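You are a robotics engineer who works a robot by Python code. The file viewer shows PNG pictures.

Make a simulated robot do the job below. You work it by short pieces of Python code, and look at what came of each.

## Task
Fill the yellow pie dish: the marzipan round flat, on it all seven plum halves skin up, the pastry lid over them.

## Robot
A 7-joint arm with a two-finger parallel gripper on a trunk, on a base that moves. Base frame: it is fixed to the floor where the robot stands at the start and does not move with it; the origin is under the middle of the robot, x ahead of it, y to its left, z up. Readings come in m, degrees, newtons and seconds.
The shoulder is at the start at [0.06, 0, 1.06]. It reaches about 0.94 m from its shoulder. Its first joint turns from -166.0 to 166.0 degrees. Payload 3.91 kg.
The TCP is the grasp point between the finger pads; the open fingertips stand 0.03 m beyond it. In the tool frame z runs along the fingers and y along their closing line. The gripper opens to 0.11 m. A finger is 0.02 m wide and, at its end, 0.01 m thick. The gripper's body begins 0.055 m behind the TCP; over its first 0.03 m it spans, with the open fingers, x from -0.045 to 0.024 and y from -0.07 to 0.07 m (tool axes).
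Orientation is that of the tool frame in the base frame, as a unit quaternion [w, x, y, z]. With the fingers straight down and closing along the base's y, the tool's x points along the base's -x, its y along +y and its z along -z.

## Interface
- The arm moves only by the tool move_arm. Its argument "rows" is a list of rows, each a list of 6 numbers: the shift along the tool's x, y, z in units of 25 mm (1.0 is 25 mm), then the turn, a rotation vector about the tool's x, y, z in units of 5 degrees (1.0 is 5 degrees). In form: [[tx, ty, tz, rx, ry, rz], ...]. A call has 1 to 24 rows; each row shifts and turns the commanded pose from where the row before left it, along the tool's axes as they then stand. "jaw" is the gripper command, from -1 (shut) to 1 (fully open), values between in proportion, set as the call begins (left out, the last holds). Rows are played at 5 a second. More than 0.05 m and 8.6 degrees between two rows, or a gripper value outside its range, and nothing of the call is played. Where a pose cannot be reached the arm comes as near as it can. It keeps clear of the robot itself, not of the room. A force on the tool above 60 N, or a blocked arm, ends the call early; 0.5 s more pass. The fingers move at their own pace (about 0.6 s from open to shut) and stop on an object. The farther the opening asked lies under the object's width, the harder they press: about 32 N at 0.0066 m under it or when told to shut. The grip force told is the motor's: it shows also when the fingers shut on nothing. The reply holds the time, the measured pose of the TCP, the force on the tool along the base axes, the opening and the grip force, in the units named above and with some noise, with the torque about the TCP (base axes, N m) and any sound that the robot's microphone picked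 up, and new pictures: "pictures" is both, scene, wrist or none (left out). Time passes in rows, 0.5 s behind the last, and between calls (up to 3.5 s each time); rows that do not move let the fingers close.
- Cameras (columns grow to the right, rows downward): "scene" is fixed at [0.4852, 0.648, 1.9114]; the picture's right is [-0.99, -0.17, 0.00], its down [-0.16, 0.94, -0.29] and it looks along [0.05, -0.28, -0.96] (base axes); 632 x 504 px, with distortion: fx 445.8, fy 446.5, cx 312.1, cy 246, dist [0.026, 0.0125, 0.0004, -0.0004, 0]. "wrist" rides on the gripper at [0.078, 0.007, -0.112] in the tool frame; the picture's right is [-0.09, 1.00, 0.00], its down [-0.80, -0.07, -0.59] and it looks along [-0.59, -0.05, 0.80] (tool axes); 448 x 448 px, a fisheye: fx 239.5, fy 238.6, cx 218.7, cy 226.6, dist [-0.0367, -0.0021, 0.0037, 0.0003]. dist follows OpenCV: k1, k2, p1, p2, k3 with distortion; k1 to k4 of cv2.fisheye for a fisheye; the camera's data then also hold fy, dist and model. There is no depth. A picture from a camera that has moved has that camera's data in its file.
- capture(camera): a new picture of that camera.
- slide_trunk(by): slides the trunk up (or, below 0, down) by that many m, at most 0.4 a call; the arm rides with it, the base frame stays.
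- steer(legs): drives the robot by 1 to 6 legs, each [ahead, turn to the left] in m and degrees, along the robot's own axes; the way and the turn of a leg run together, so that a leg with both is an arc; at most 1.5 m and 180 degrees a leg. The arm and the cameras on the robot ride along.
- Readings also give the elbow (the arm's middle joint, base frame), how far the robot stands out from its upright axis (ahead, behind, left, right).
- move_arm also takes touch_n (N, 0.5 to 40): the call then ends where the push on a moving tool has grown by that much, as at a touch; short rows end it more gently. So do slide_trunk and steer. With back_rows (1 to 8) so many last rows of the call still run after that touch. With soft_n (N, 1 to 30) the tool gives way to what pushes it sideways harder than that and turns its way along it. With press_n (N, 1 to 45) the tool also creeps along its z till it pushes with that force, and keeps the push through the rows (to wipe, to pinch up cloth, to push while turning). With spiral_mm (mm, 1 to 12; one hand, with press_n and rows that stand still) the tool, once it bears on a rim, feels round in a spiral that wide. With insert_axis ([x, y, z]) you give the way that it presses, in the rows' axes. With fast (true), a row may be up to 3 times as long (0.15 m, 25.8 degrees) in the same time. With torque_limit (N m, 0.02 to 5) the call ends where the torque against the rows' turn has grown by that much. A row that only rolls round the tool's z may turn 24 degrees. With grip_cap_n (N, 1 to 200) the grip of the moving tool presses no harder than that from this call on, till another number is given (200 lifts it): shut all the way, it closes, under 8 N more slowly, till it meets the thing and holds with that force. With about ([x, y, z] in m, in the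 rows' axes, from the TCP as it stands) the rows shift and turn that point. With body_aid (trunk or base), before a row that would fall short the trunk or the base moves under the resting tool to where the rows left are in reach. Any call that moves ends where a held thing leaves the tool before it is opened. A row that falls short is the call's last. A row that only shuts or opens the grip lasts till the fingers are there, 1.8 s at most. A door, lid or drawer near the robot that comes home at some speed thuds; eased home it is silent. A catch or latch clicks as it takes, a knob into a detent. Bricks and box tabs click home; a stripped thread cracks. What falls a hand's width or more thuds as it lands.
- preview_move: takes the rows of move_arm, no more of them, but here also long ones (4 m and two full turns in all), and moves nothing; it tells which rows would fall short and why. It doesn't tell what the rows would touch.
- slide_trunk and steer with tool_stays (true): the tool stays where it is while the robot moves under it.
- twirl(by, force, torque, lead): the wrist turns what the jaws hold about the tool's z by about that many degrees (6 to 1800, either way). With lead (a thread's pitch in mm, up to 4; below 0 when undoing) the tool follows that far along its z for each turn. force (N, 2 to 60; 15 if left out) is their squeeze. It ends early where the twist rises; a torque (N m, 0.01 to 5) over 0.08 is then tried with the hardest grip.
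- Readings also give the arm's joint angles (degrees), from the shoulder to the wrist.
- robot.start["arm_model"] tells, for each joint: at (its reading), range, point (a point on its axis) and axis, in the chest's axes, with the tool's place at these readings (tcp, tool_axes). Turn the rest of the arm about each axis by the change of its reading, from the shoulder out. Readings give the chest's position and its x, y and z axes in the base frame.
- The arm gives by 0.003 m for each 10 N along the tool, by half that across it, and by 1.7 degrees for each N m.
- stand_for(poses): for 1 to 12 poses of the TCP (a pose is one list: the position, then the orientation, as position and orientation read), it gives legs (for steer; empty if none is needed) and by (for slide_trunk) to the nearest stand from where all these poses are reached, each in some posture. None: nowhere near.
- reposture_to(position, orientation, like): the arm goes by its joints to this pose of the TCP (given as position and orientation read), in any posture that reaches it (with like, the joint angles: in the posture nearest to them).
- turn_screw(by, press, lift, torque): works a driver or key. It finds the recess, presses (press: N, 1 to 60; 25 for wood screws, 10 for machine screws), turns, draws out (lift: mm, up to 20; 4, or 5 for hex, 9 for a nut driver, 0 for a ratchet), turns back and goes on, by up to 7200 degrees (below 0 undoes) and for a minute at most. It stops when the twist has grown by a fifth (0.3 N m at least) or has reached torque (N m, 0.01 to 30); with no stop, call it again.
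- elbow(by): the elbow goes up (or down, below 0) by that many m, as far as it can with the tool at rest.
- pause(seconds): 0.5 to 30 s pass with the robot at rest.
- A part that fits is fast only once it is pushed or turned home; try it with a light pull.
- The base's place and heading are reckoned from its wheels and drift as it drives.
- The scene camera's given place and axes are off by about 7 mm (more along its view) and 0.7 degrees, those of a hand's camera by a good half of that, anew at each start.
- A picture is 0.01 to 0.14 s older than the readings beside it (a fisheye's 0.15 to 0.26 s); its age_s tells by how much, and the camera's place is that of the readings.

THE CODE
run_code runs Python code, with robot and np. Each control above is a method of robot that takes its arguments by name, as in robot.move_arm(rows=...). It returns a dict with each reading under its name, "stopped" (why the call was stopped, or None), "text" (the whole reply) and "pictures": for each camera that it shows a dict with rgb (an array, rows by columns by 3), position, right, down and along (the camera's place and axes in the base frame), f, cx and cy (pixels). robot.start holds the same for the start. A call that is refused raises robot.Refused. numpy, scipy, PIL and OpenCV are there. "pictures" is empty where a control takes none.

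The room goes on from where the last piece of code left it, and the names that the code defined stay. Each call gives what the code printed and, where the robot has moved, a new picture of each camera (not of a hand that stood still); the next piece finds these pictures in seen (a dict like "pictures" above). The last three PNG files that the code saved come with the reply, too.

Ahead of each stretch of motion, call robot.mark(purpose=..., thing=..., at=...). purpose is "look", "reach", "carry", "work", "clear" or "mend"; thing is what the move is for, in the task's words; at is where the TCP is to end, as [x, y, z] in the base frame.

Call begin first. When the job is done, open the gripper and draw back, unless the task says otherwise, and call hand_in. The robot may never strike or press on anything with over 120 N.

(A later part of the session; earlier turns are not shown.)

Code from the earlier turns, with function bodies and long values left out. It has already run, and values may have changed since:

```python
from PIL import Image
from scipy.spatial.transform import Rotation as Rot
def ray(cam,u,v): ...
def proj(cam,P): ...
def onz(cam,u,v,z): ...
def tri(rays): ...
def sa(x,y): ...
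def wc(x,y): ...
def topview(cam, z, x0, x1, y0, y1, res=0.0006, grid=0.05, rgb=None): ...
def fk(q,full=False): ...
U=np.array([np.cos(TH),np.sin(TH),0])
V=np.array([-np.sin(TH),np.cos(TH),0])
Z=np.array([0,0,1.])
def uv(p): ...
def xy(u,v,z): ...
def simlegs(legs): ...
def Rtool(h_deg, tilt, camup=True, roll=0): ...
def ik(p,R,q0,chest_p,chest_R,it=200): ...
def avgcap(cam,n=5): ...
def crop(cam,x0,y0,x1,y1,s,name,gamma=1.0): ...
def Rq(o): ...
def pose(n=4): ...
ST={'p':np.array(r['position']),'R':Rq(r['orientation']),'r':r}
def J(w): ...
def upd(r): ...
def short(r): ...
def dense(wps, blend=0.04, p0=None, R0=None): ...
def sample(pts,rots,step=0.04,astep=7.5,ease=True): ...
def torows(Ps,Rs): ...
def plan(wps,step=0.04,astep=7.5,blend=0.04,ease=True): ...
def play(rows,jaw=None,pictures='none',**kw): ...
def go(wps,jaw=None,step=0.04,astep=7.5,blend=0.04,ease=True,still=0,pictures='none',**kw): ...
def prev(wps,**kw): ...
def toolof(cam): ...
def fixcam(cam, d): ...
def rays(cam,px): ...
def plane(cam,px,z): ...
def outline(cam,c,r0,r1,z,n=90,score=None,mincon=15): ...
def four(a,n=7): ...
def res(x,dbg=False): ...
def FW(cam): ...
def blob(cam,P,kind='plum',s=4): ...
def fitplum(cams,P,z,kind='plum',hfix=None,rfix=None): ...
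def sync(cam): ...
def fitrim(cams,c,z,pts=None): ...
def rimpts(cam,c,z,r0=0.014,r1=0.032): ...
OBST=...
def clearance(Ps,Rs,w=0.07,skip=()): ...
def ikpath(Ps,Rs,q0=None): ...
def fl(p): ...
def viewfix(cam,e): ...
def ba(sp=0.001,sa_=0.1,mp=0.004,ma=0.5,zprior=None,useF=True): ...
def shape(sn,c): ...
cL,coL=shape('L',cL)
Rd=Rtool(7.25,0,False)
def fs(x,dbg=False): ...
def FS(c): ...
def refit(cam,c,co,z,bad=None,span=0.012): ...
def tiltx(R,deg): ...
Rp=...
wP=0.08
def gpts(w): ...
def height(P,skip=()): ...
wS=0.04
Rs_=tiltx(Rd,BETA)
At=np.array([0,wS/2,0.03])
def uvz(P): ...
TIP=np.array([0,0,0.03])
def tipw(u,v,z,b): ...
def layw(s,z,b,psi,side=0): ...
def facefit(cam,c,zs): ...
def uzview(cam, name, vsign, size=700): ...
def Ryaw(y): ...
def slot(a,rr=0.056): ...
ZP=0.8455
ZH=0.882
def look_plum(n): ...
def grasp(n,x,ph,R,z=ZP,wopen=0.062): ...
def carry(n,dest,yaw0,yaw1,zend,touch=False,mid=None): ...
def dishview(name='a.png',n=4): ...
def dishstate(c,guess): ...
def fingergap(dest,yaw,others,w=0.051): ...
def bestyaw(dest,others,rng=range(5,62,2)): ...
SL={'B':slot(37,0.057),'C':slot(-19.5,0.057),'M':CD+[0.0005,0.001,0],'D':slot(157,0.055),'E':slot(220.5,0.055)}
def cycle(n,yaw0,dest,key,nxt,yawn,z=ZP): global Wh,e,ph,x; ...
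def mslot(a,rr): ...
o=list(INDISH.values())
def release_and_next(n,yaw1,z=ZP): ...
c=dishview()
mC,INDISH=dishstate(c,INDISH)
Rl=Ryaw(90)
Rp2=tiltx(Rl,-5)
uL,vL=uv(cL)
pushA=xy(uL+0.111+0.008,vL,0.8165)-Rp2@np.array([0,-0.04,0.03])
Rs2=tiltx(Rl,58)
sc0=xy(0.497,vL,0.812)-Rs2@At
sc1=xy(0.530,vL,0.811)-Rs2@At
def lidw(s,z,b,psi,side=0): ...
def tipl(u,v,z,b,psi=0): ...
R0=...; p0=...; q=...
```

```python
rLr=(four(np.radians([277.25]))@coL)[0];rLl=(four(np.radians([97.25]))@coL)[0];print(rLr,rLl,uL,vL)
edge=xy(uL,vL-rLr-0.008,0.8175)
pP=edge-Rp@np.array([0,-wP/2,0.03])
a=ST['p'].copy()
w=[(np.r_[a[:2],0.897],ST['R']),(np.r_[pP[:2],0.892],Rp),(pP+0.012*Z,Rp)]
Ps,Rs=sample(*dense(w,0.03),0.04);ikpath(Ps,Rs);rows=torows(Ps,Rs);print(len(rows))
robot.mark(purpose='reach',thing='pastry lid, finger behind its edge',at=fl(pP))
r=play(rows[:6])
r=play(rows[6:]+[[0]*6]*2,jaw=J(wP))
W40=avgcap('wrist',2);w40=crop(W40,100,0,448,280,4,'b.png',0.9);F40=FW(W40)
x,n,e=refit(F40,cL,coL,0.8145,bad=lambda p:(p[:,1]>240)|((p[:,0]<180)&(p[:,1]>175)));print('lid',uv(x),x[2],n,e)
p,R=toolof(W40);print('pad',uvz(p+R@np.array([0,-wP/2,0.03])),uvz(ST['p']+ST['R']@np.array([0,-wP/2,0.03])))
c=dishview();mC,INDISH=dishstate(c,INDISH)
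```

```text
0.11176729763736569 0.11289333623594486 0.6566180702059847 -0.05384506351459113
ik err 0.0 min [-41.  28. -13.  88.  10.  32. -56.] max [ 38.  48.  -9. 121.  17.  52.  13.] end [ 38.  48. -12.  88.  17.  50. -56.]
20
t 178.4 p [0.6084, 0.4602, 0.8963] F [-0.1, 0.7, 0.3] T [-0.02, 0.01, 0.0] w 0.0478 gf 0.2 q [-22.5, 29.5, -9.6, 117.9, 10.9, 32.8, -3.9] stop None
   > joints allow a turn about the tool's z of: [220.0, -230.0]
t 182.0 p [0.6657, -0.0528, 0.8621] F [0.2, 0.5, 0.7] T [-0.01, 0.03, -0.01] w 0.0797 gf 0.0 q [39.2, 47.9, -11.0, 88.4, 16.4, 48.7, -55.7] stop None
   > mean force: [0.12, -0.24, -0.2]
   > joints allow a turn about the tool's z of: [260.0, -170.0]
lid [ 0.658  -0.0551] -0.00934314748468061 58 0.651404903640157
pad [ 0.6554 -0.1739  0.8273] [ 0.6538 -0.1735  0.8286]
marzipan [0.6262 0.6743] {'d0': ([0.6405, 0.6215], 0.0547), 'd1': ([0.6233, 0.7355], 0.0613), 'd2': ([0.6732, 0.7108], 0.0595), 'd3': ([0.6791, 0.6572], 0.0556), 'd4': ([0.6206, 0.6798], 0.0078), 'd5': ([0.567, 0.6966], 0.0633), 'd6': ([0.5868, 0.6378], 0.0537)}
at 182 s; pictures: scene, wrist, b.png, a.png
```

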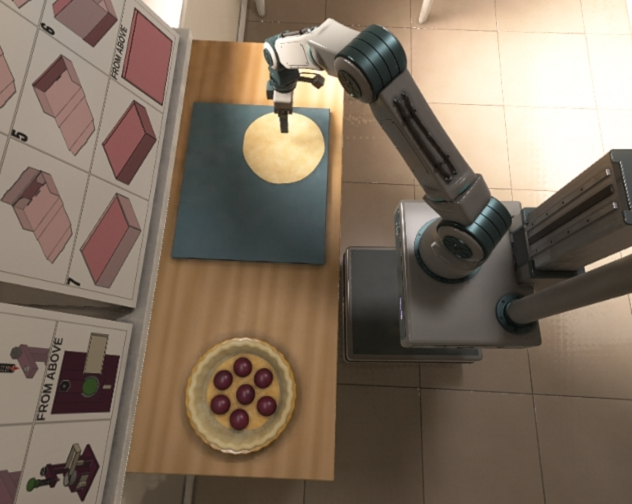

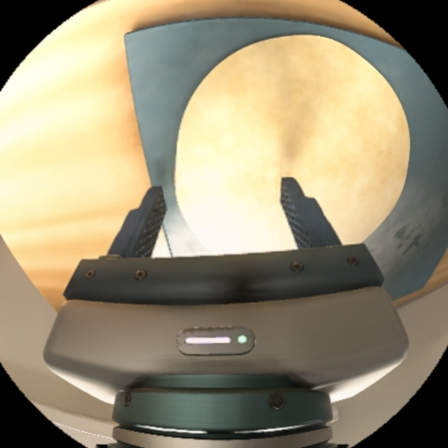

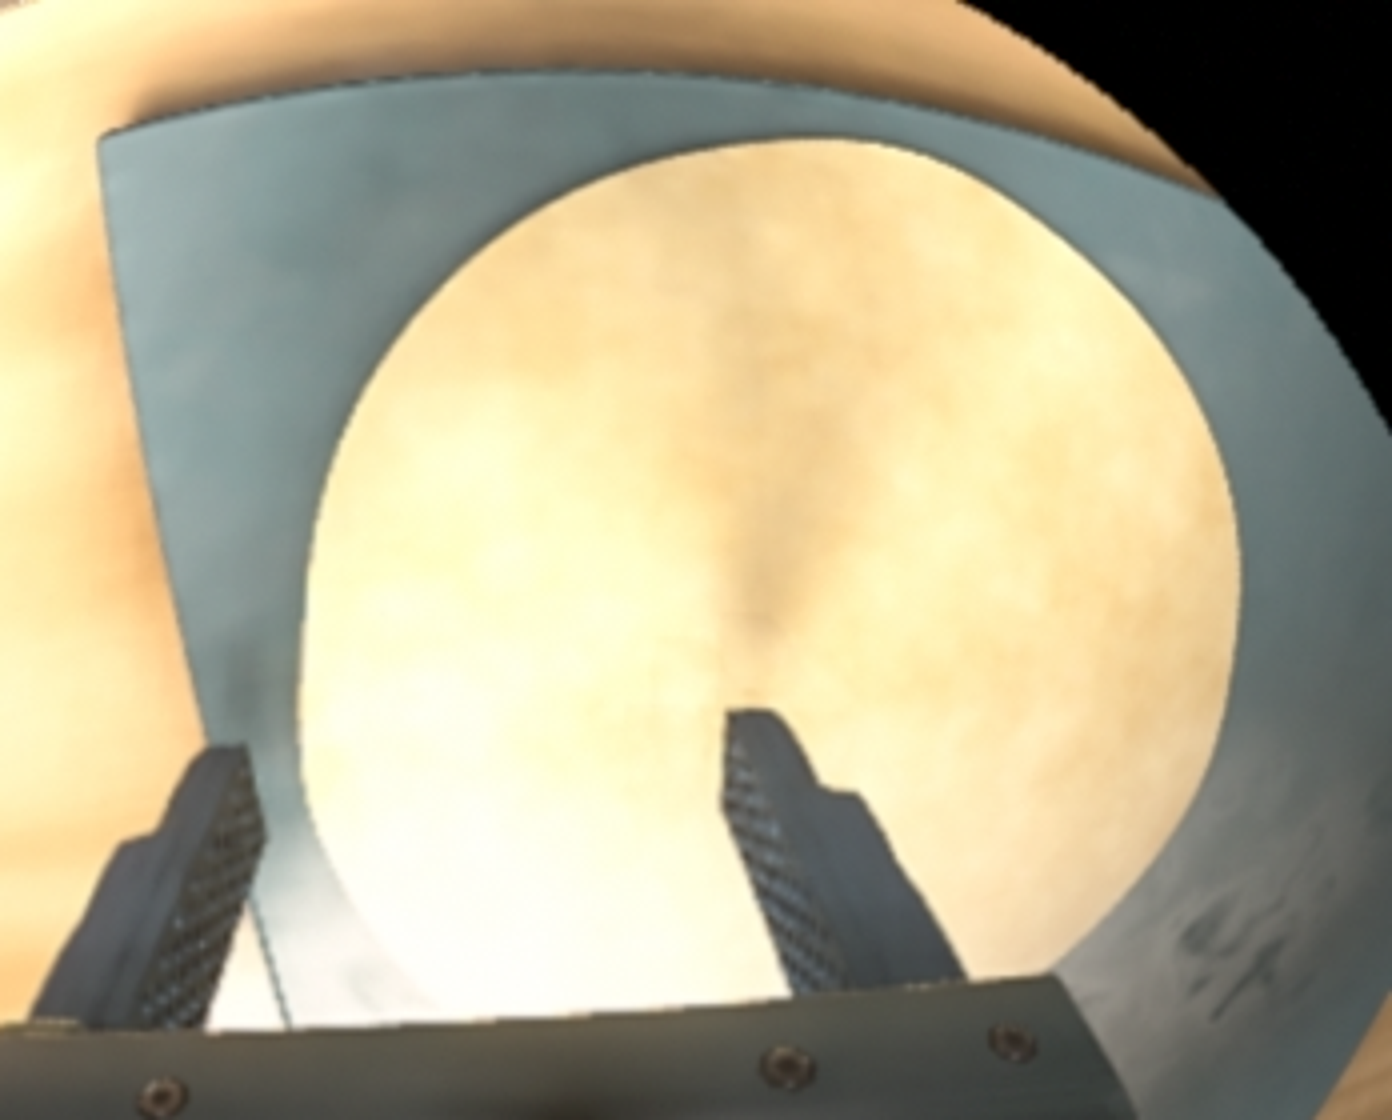

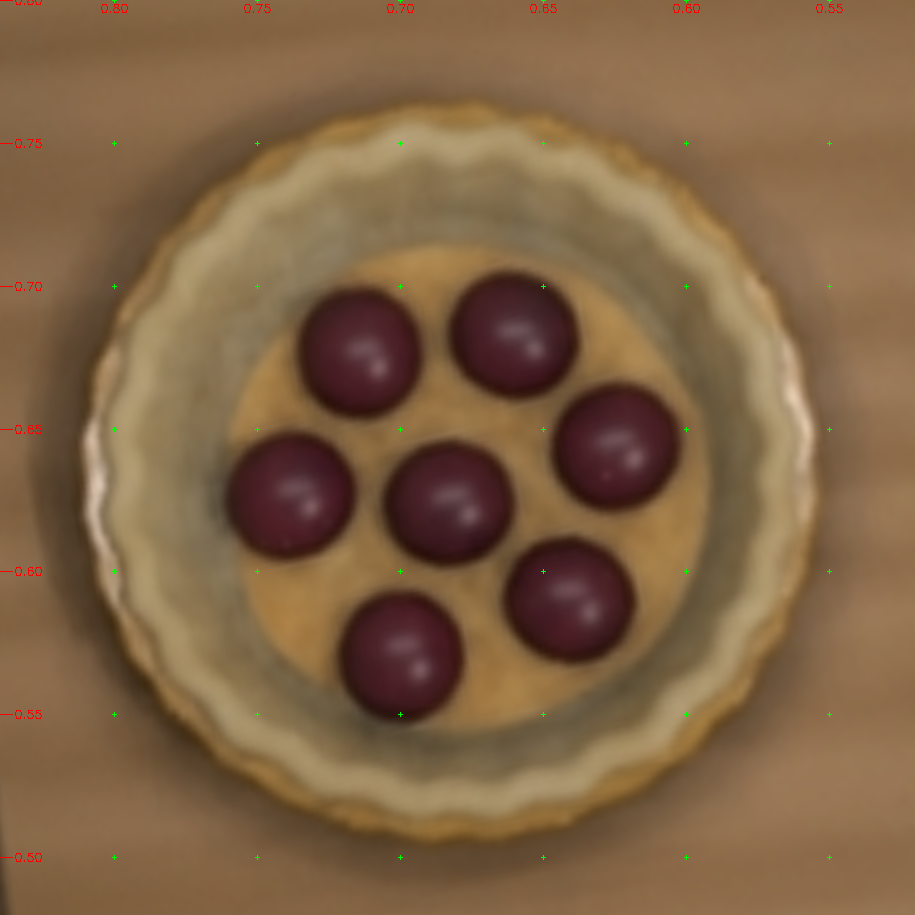

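```python
r=go([(ST['p']+0.0032*U-0.0122*Z,Rp)],step=0.007)
robot.mark(purpose='work',thing='pastry lid, push its edge out over the side of the board',at=fl(ST['p']+0.245*V))
d=Rp.T@V/0.025
steps=[0.003,0.005,0.007]+[0.01]*8+[0.005]
r=play([[0]*6]*3+[fl(np.r_[d*s_,0,0,0]) for s_ in steps]+[[0]*6]*2,press_n=2)
W41=avgcap('wrist',2);w41=crop(W41,100,0,448,280,4,'b.png',0.9);F41=FW(W41)
x,n,e=refit(F41,cL+0.092*V[:2],coL,0.8145,bad=lambda p:(p[:,1]>240)|((p[:,0]<185)&(p[:,1]>160)));print('lid',uv(x),x[2],n,e)
p,R=toolof(W41);print('pad',uvz(p+R@np.array([0,-wP/2,0.03])),uvz(ST['p']+ST['R']@np.array([0,-wP/2,0.03])))
```

```text
t 183.0 p [0.6692, -0.0518, 0.8497] F [-0.4, 1.2, 0.3] T [-0.01, -0.02, -0.03] w 0.0797 gf 0.1 q [38.9, 49.6, -11.0, 87.3, 16.3, 48.4, -55.2] stop None
   > joints allow a turn about the tool's z of: [260.0, -170.0]
t 186.6 p [0.6563, 0.0479, 0.8485] F [0.2, -1.7, 0.8] T [-0.05, 0.0, 0.0] w 0.0799 gf 1.0 q [30.7, 42.5, -9.7, 102.7, 17.0, 39.3, -49.2] stop None
   > mean force: [0.27, -1.26, 0.54]
   > joints allow a turn about the tool's z of: [260.0, -180.0]
lid [0.654  0.0336] 0.08455837716584105 44 0.6398082672244426
pad [ 0.6584 -0.0732  0.8154] [ 0.6571 -0.0726  0.8152]
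at 187 s; pictures: scene, wrist, b.png
```

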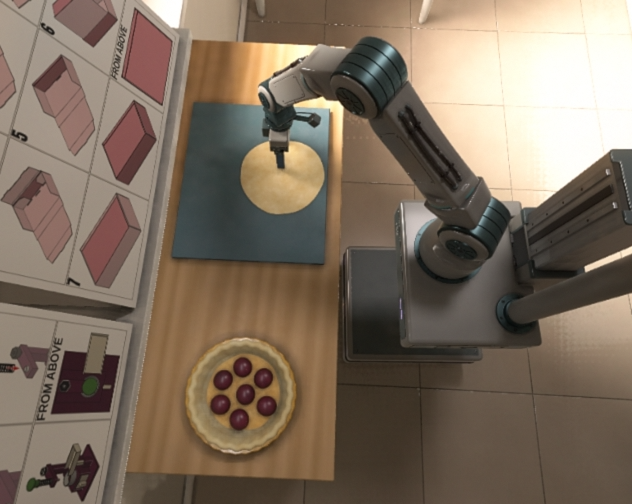

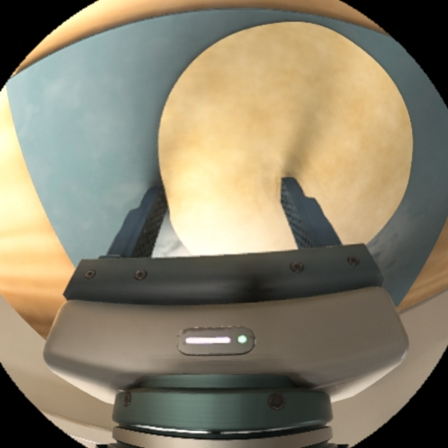

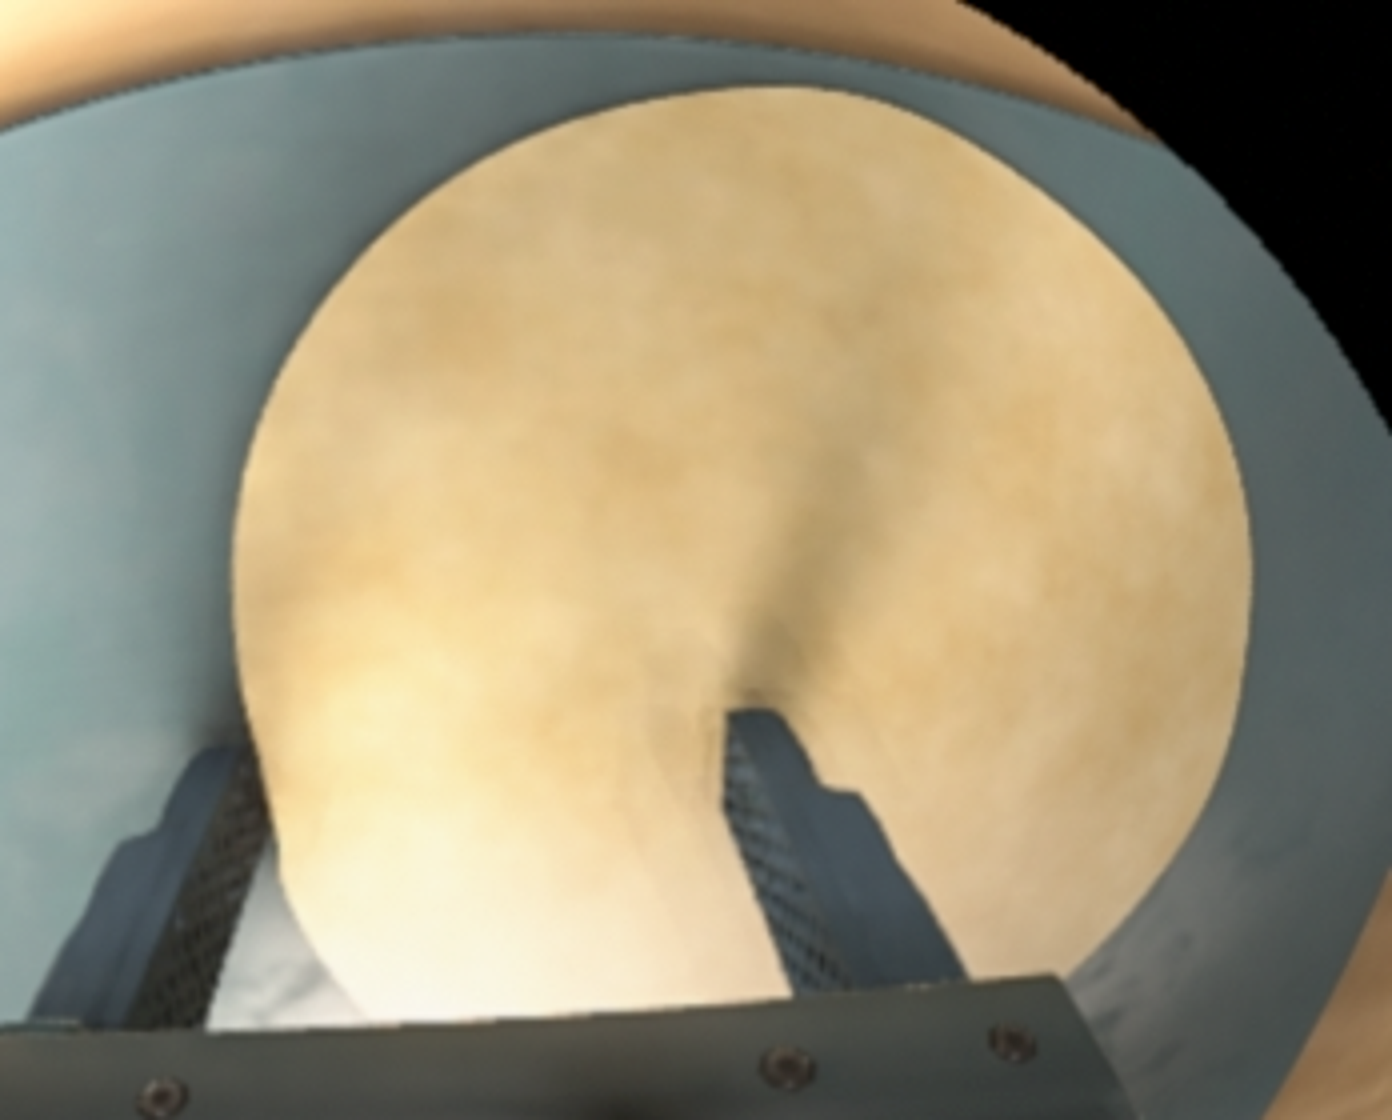

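```python
steps=[0.004,0.008]+[0.0105]*12+[0.008,0.004];print(sum(steps))
rows=[]
for i,s_ in enumerate(steps):
    dd=V-(0.11 if i<9 else 0.03)*U
    rows.append(fl(np.r_[Rp.T@dd*s_/0.025,0,0,0]))
r=play(rows+[[0]*6]*2,press_n=2)
W42=avgcap('wrist',2);w42=crop(W42,100,0,448,280,4,'b.png',0.9);F42=FW(W42)
x,n,e=refit(F42,xy(0.652,0.184,0)[:2],coL,0.8145,bad=lambda p:(p[:,1]>240)|((p[:,0]<185)&(p[:,1]>160)),span=0.016);print('lid',uv(x),x[2],n,e)
p,R=toolof(W42);print('pad',uvz(p+R@np.array([0,-wP/2,0.03])),uvz(ST['p']+ST['R']@np.array([0,-wP/2,0.03])))
S42=avgcap('scene',4);Image.fromarray(topview(FS(S42),0.8145,0.47,0.80,0.10,0.45,0.0004)).save('a.png')
```

```text
0.15000000000000002
t 190.4 p [0.6266, 0.1945, 0.8483] F [0.1, -3.9, 1.9] T [-0.23, -0.01, -0.03] w 0.0802 gf 2.2 q [16.2, 35.0, -7.7, 119.5, 18.9, 28.6, -36.9] stop None
   > mean force: [0.61, -3.59, 2.49]
   > joints allow a turn about the tool's z of: [250.0, -210.0]
lid [0.6492 0.1821] -0.0797947198409392 49 0.36735078321203196
pad [0.6457 0.0769 0.8146] [0.6461 0.0765 0.8151]
at 190 s; pictures: scene, wrist, b.png, a.png
```

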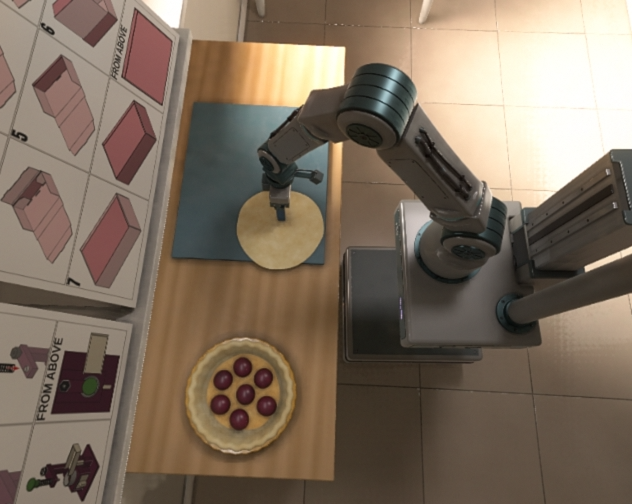

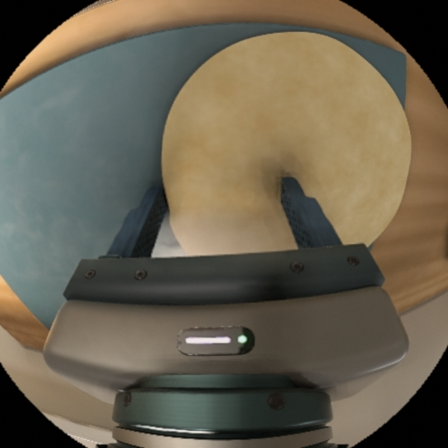

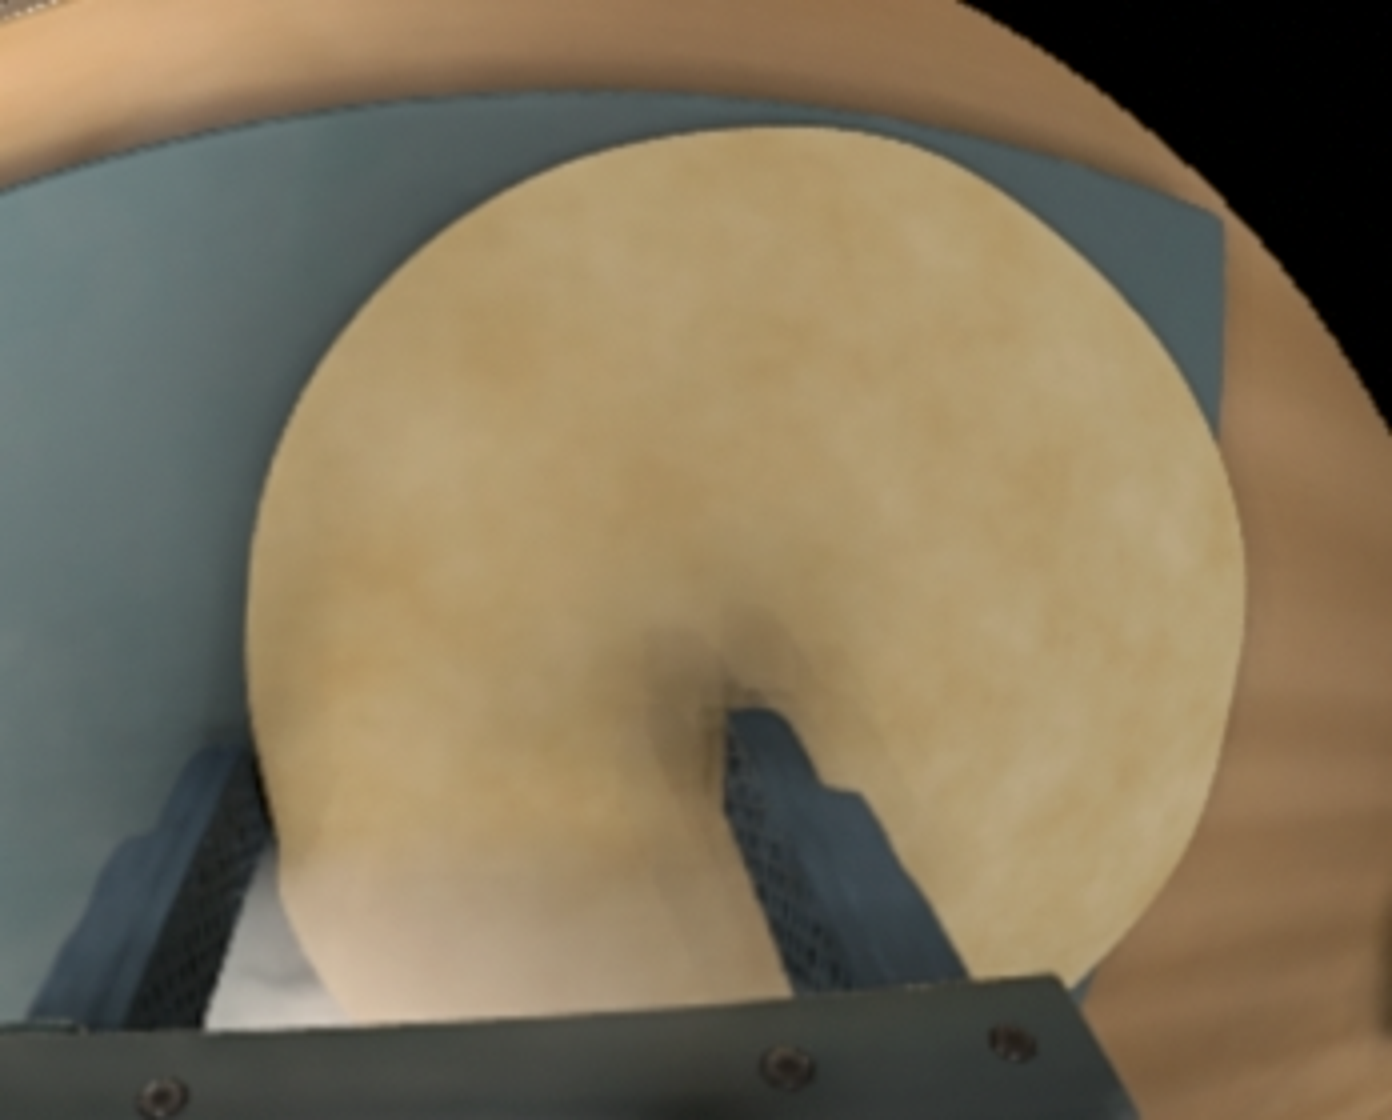

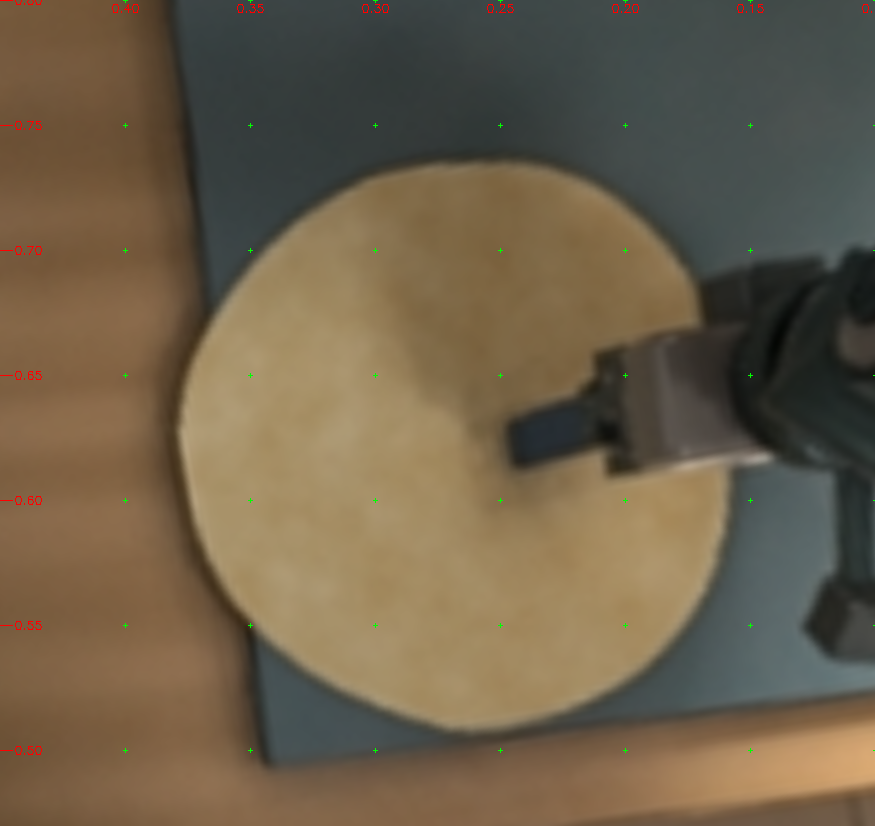

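```python
r=play([fl(np.r_[Rp.T@V*0.0035/0.025,0,0,0])])
uS=0.650
A0=xy(uS,0.275+0.037,0.8135);pS=A0-Rs_@At
a=ST['p'].copy()
w=[(a+0.035*Z-0.004*V,Rp),(xy(uS,0.25,0.90),tiltx(Rd,28)),(pS+0.03*Z,tiltx(Rd,54)),(pS,Rs_)]
OBST={}
Ps,Rs=sample(*dense(w,0.02),0.03);print(len(Ps),clearance(Ps[2:],Rs[2:],wS));ikpath(Ps,Rs)
robot.mark(purpose='reach',thing='pastry lid, its overhanging edge',at=fl(pS-0.03*V-0.004*Z))
rows=torows(Ps,Rs)
r=play(rows[:2])
r=play(rows[2:]+[[0]*6]*2,jaw=J(wS))
W43=avgcap('wrist',2);w43=crop(W43,100,80,350,280,5,'a.png',0.8);p,R=toolof(W43);print('A',uvz(p+R@At),uvz(ST['p']+ST['R']@At))
S43=avgcap('scene',4);Image.fromarray(topview(FS(S43),0.8145,0.47,0.80,0.10,0.45,0.0004)).save('b.png')
```

```text
t 191.0 p [0.625, 0.197, 0.8478] F [0.1, -3.8, 2.7] T [-0.26, -0.01, -0.04] w 0.0802 gf 1.7 q [15.7, 34.9, -7.7, 119.8, 18.9, 28.4, -36.5] stop None
   > joints allow a turn about the tool's z of: [250.0, -210.0]
13 {'tip': (0.003, 10), 'body': (0.026, 10), 'cam': (0.0813, 10)}
ik err 0.0 min [-62.  29. -44. 107. -13.  28. -37.] max [ 16.  63.  -8. 124.  19.  53.  40.] end [-62.  63. -43. 107. -13.  53.  40.]
t 191.9 p [0.6277, 0.205, 0.8816] F [0.2, 0.3, 0.3] T [0.01, -0.02, -0.02] w 0.0796 gf 0.0 q [11.7, 30.4, -10.6, 119.9, 15.6, 32.3, -32.3] stop None
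   > joints allow a turn about the tool's z of: [250.0, -210.0]
t 194.6 p [0.601, 0.4087, 0.8482] F [-0.4, -0.4, 0.3] T [-0.04, 0.02, 0.0] w 0.04 gf 0.1 q [-62.9, 62.7, -43.6, 107.4, -12.6, 53.5, 39.4] stop None
   > mean force: [0.17, 0.3, -0.17]
   > joints allow a turn about the tool's z of: [190.0, -250.0]
A [0.6496 0.3145 0.8148] [0.6476 0.3148 0.8153]
at 195 s; pictures: scene, wrist, a.png, b.png
```

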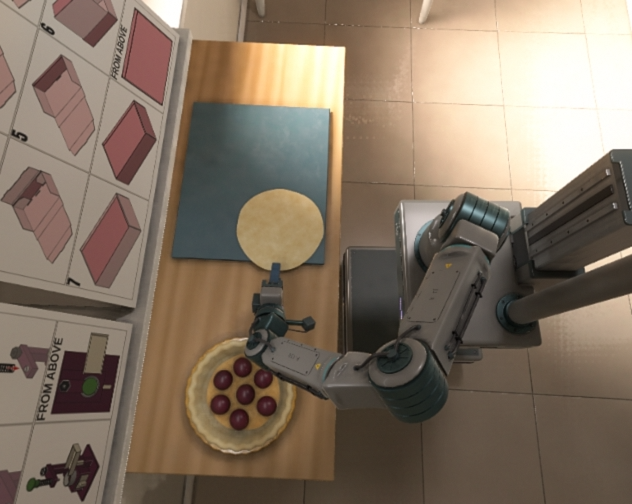

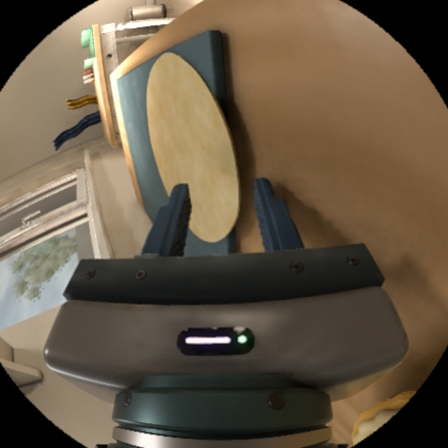

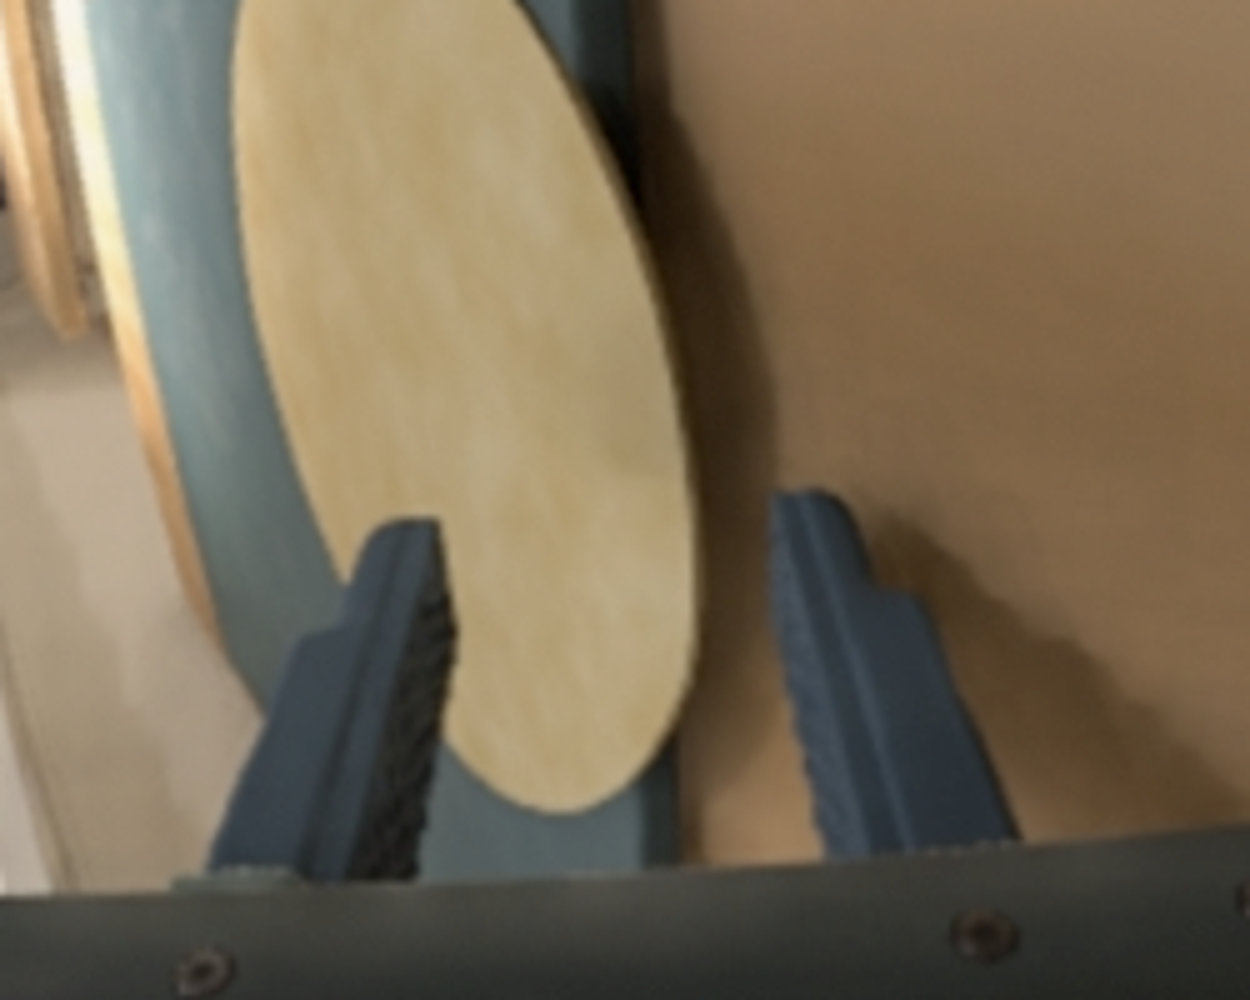

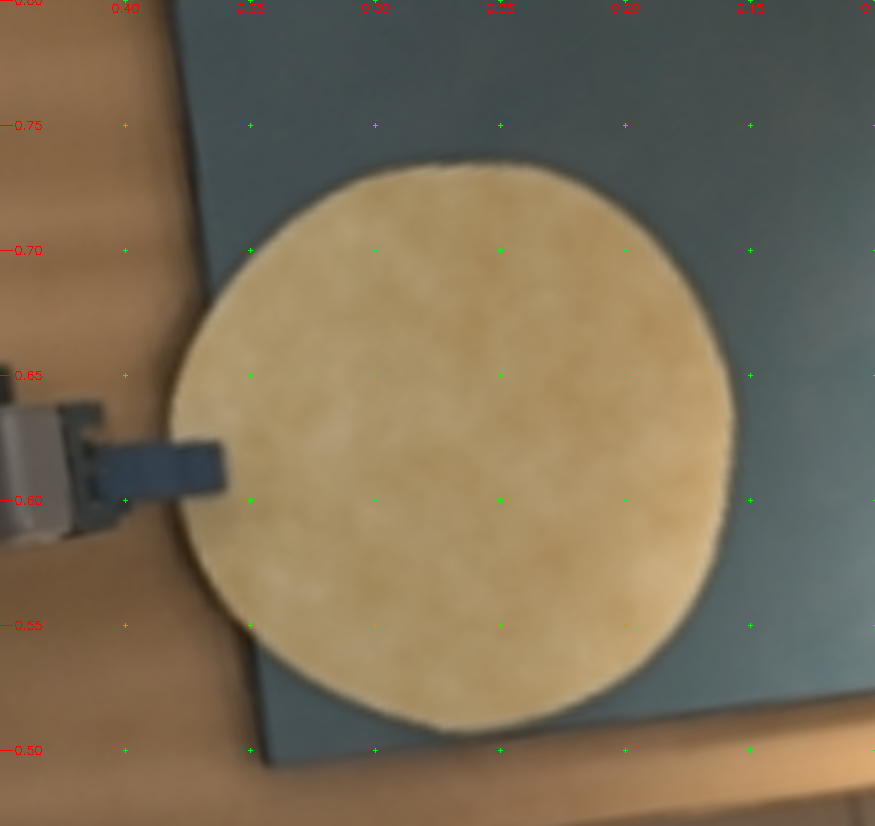

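```python
dn=ST['R'].T@(-Z)
r=play([fl(np.r_[dn*0.001/0.025,0,0,0])]*9,touch_n=2)
print('A',uvz(ST['p']+ST['R']@At))
d=ST['R'].T@(-V+0.008*Z+0.04*U)/0.025
r=play([fl(np.r_[d*0.004,0,0,0])]*8+[[0]*6],touch_n=5)
W44=avgcap('wrist',2);w44=crop(W44,100,80,350,280,5,'a.png',0.8);p,R=toolof(W44);print('A',uvz(p+R@At),uvz(ST['p']+ST['R']@At))
S44=avgcap('scene',4);Image.fromarray(topview(FS(S44),0.8145,0.47,0.80,0.10,0.45,0.0004)).save('b.png')
```

```text
t 196.8 p [0.6022, 0.4083, 0.8426] F [-0.3, -0.3, 0.9] T [-0.01, 0.01, -0.01] w 0.0396 gf 0.1 q [-62.6, 63.5, -43.2, 107.0, -12.4, 53.2, 39.7] stop stopped in row 9: the force on the tool changed by as much as was asked; the commanded pose now lies on the row's line, as far along as the tool got
   > joints allow a turn about the tool's z of: [190.0, -250.0]
   > stopped in row 9: the force on the tool changed by as much as was asked; the commanded pose now lies on the row's line, as far along as the tool got
A [0.6489 0.3143 0.8097]
t 197.9 p [0.6024, 0.4061, 0.8416] F [-0.3, 0.0, -0.1] T [0.02, 0.01, 0.01] w 0.0395 gf 0.2 q [-62.4, 63.5, -43.3, 107.3, -12.5, 52.8, 39.6] stop stopped in row 3: the force on the tool changed by as much as was asked; the commanded pose now lies on the row's line, as far along as the tool got
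   > joints allow a turn about the tool's z of: [190.0, -250.0]
   > stopped in row 3: the force on the tool changed by as much as was asked; the commanded pose now lies on the row's line, as far along as the tool got
A [0.651  0.3098 0.8079] [0.6488 0.312  0.8087]
at 198 s; pictures: scene, wrist, a.png, b.png
```

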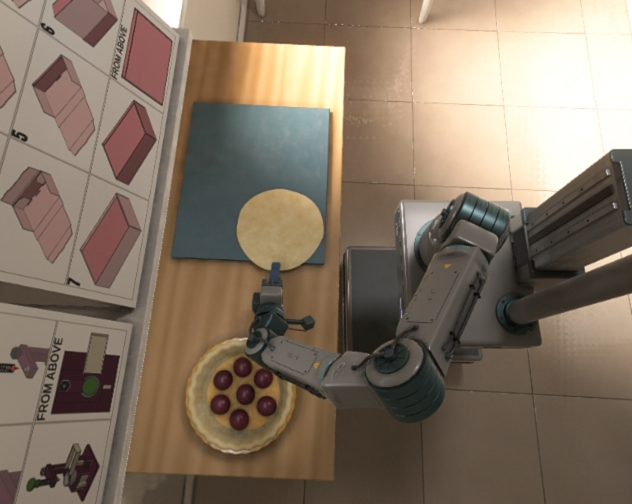

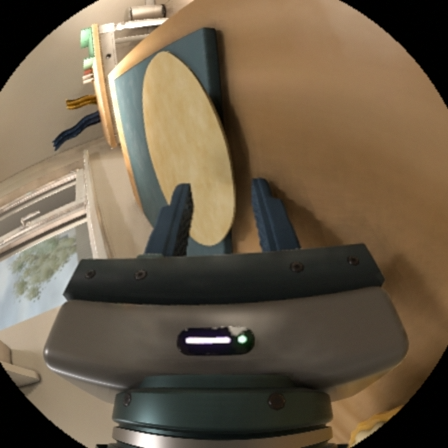

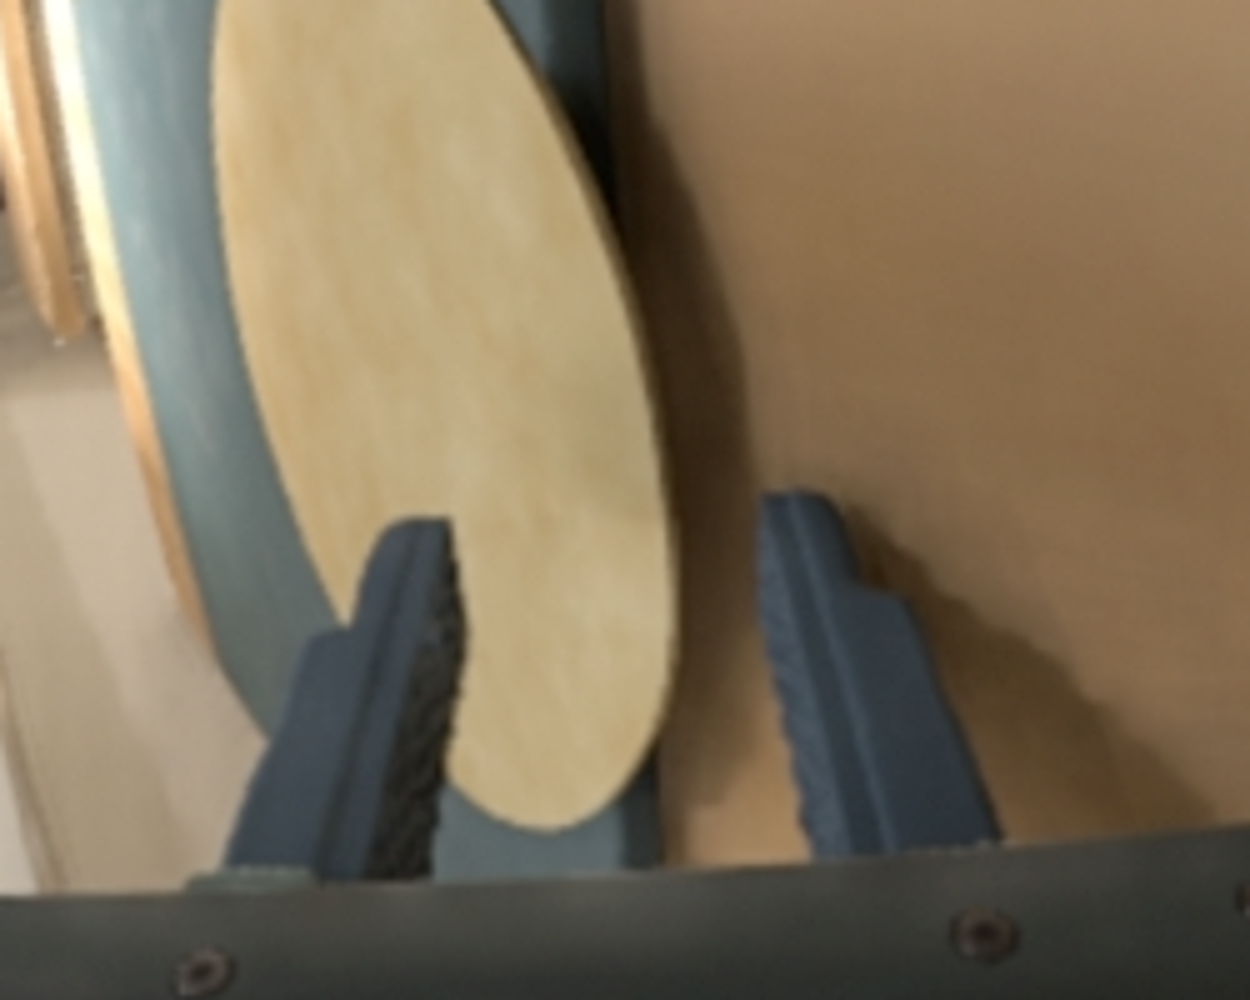

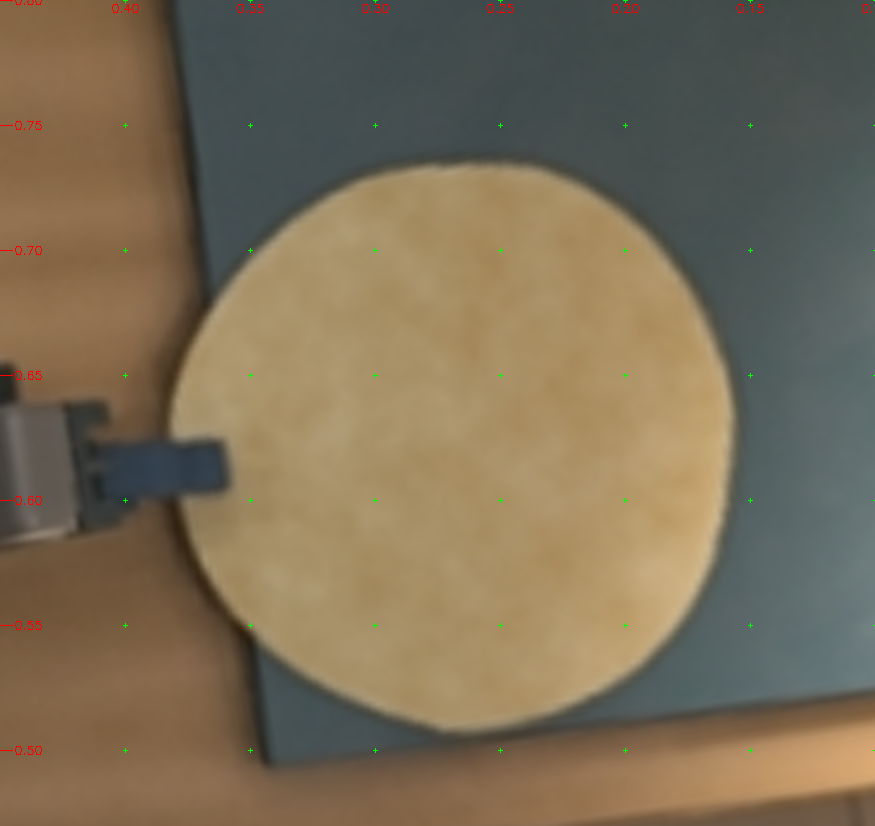

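```python
Rt=ST['R'].T
rows=[fl(np.r_[Rt@(0.0008*Z-0.0005*V)/0.025,0,0,0])]+[fl(np.r_[Rt@(-V+0.04*U)*0.0038/0.025,0,0,0])]*8+[[0]*6]
r=play(rows,touch_n=6)
W44=avgcap('wrist',2);w44=crop(W44,100,80,350,280,5,'a.png',0.8);p,R=toolof(W44);print('A',uvz(p+R@At),uvz(ST['p']+ST['R']@At))
S44=avgcap('scene',4);Image.fromarray(topview(FS(S44),0.8145,0.47,0.80,0.10,0.45,0.0004)).save('b.png')
```

```text
t 200.0 p [0.6086, 0.3743, 0.8433] F [-0.3, -0.5, 0.5] T [0.0, 0.02, 0.0] w 0.0396 gf 0.0 q [-60.6, 63.2, -44.5, 110.3, -14.0, 48.6, 38.9] stop None
   > joints allow a turn about the tool's z of: [190.0, -250.0]
A [0.6529 0.2805 0.8097] [0.6509 0.2797 0.8104]
at 200 s; pictures: scene, wrist, a.png, b.png
```

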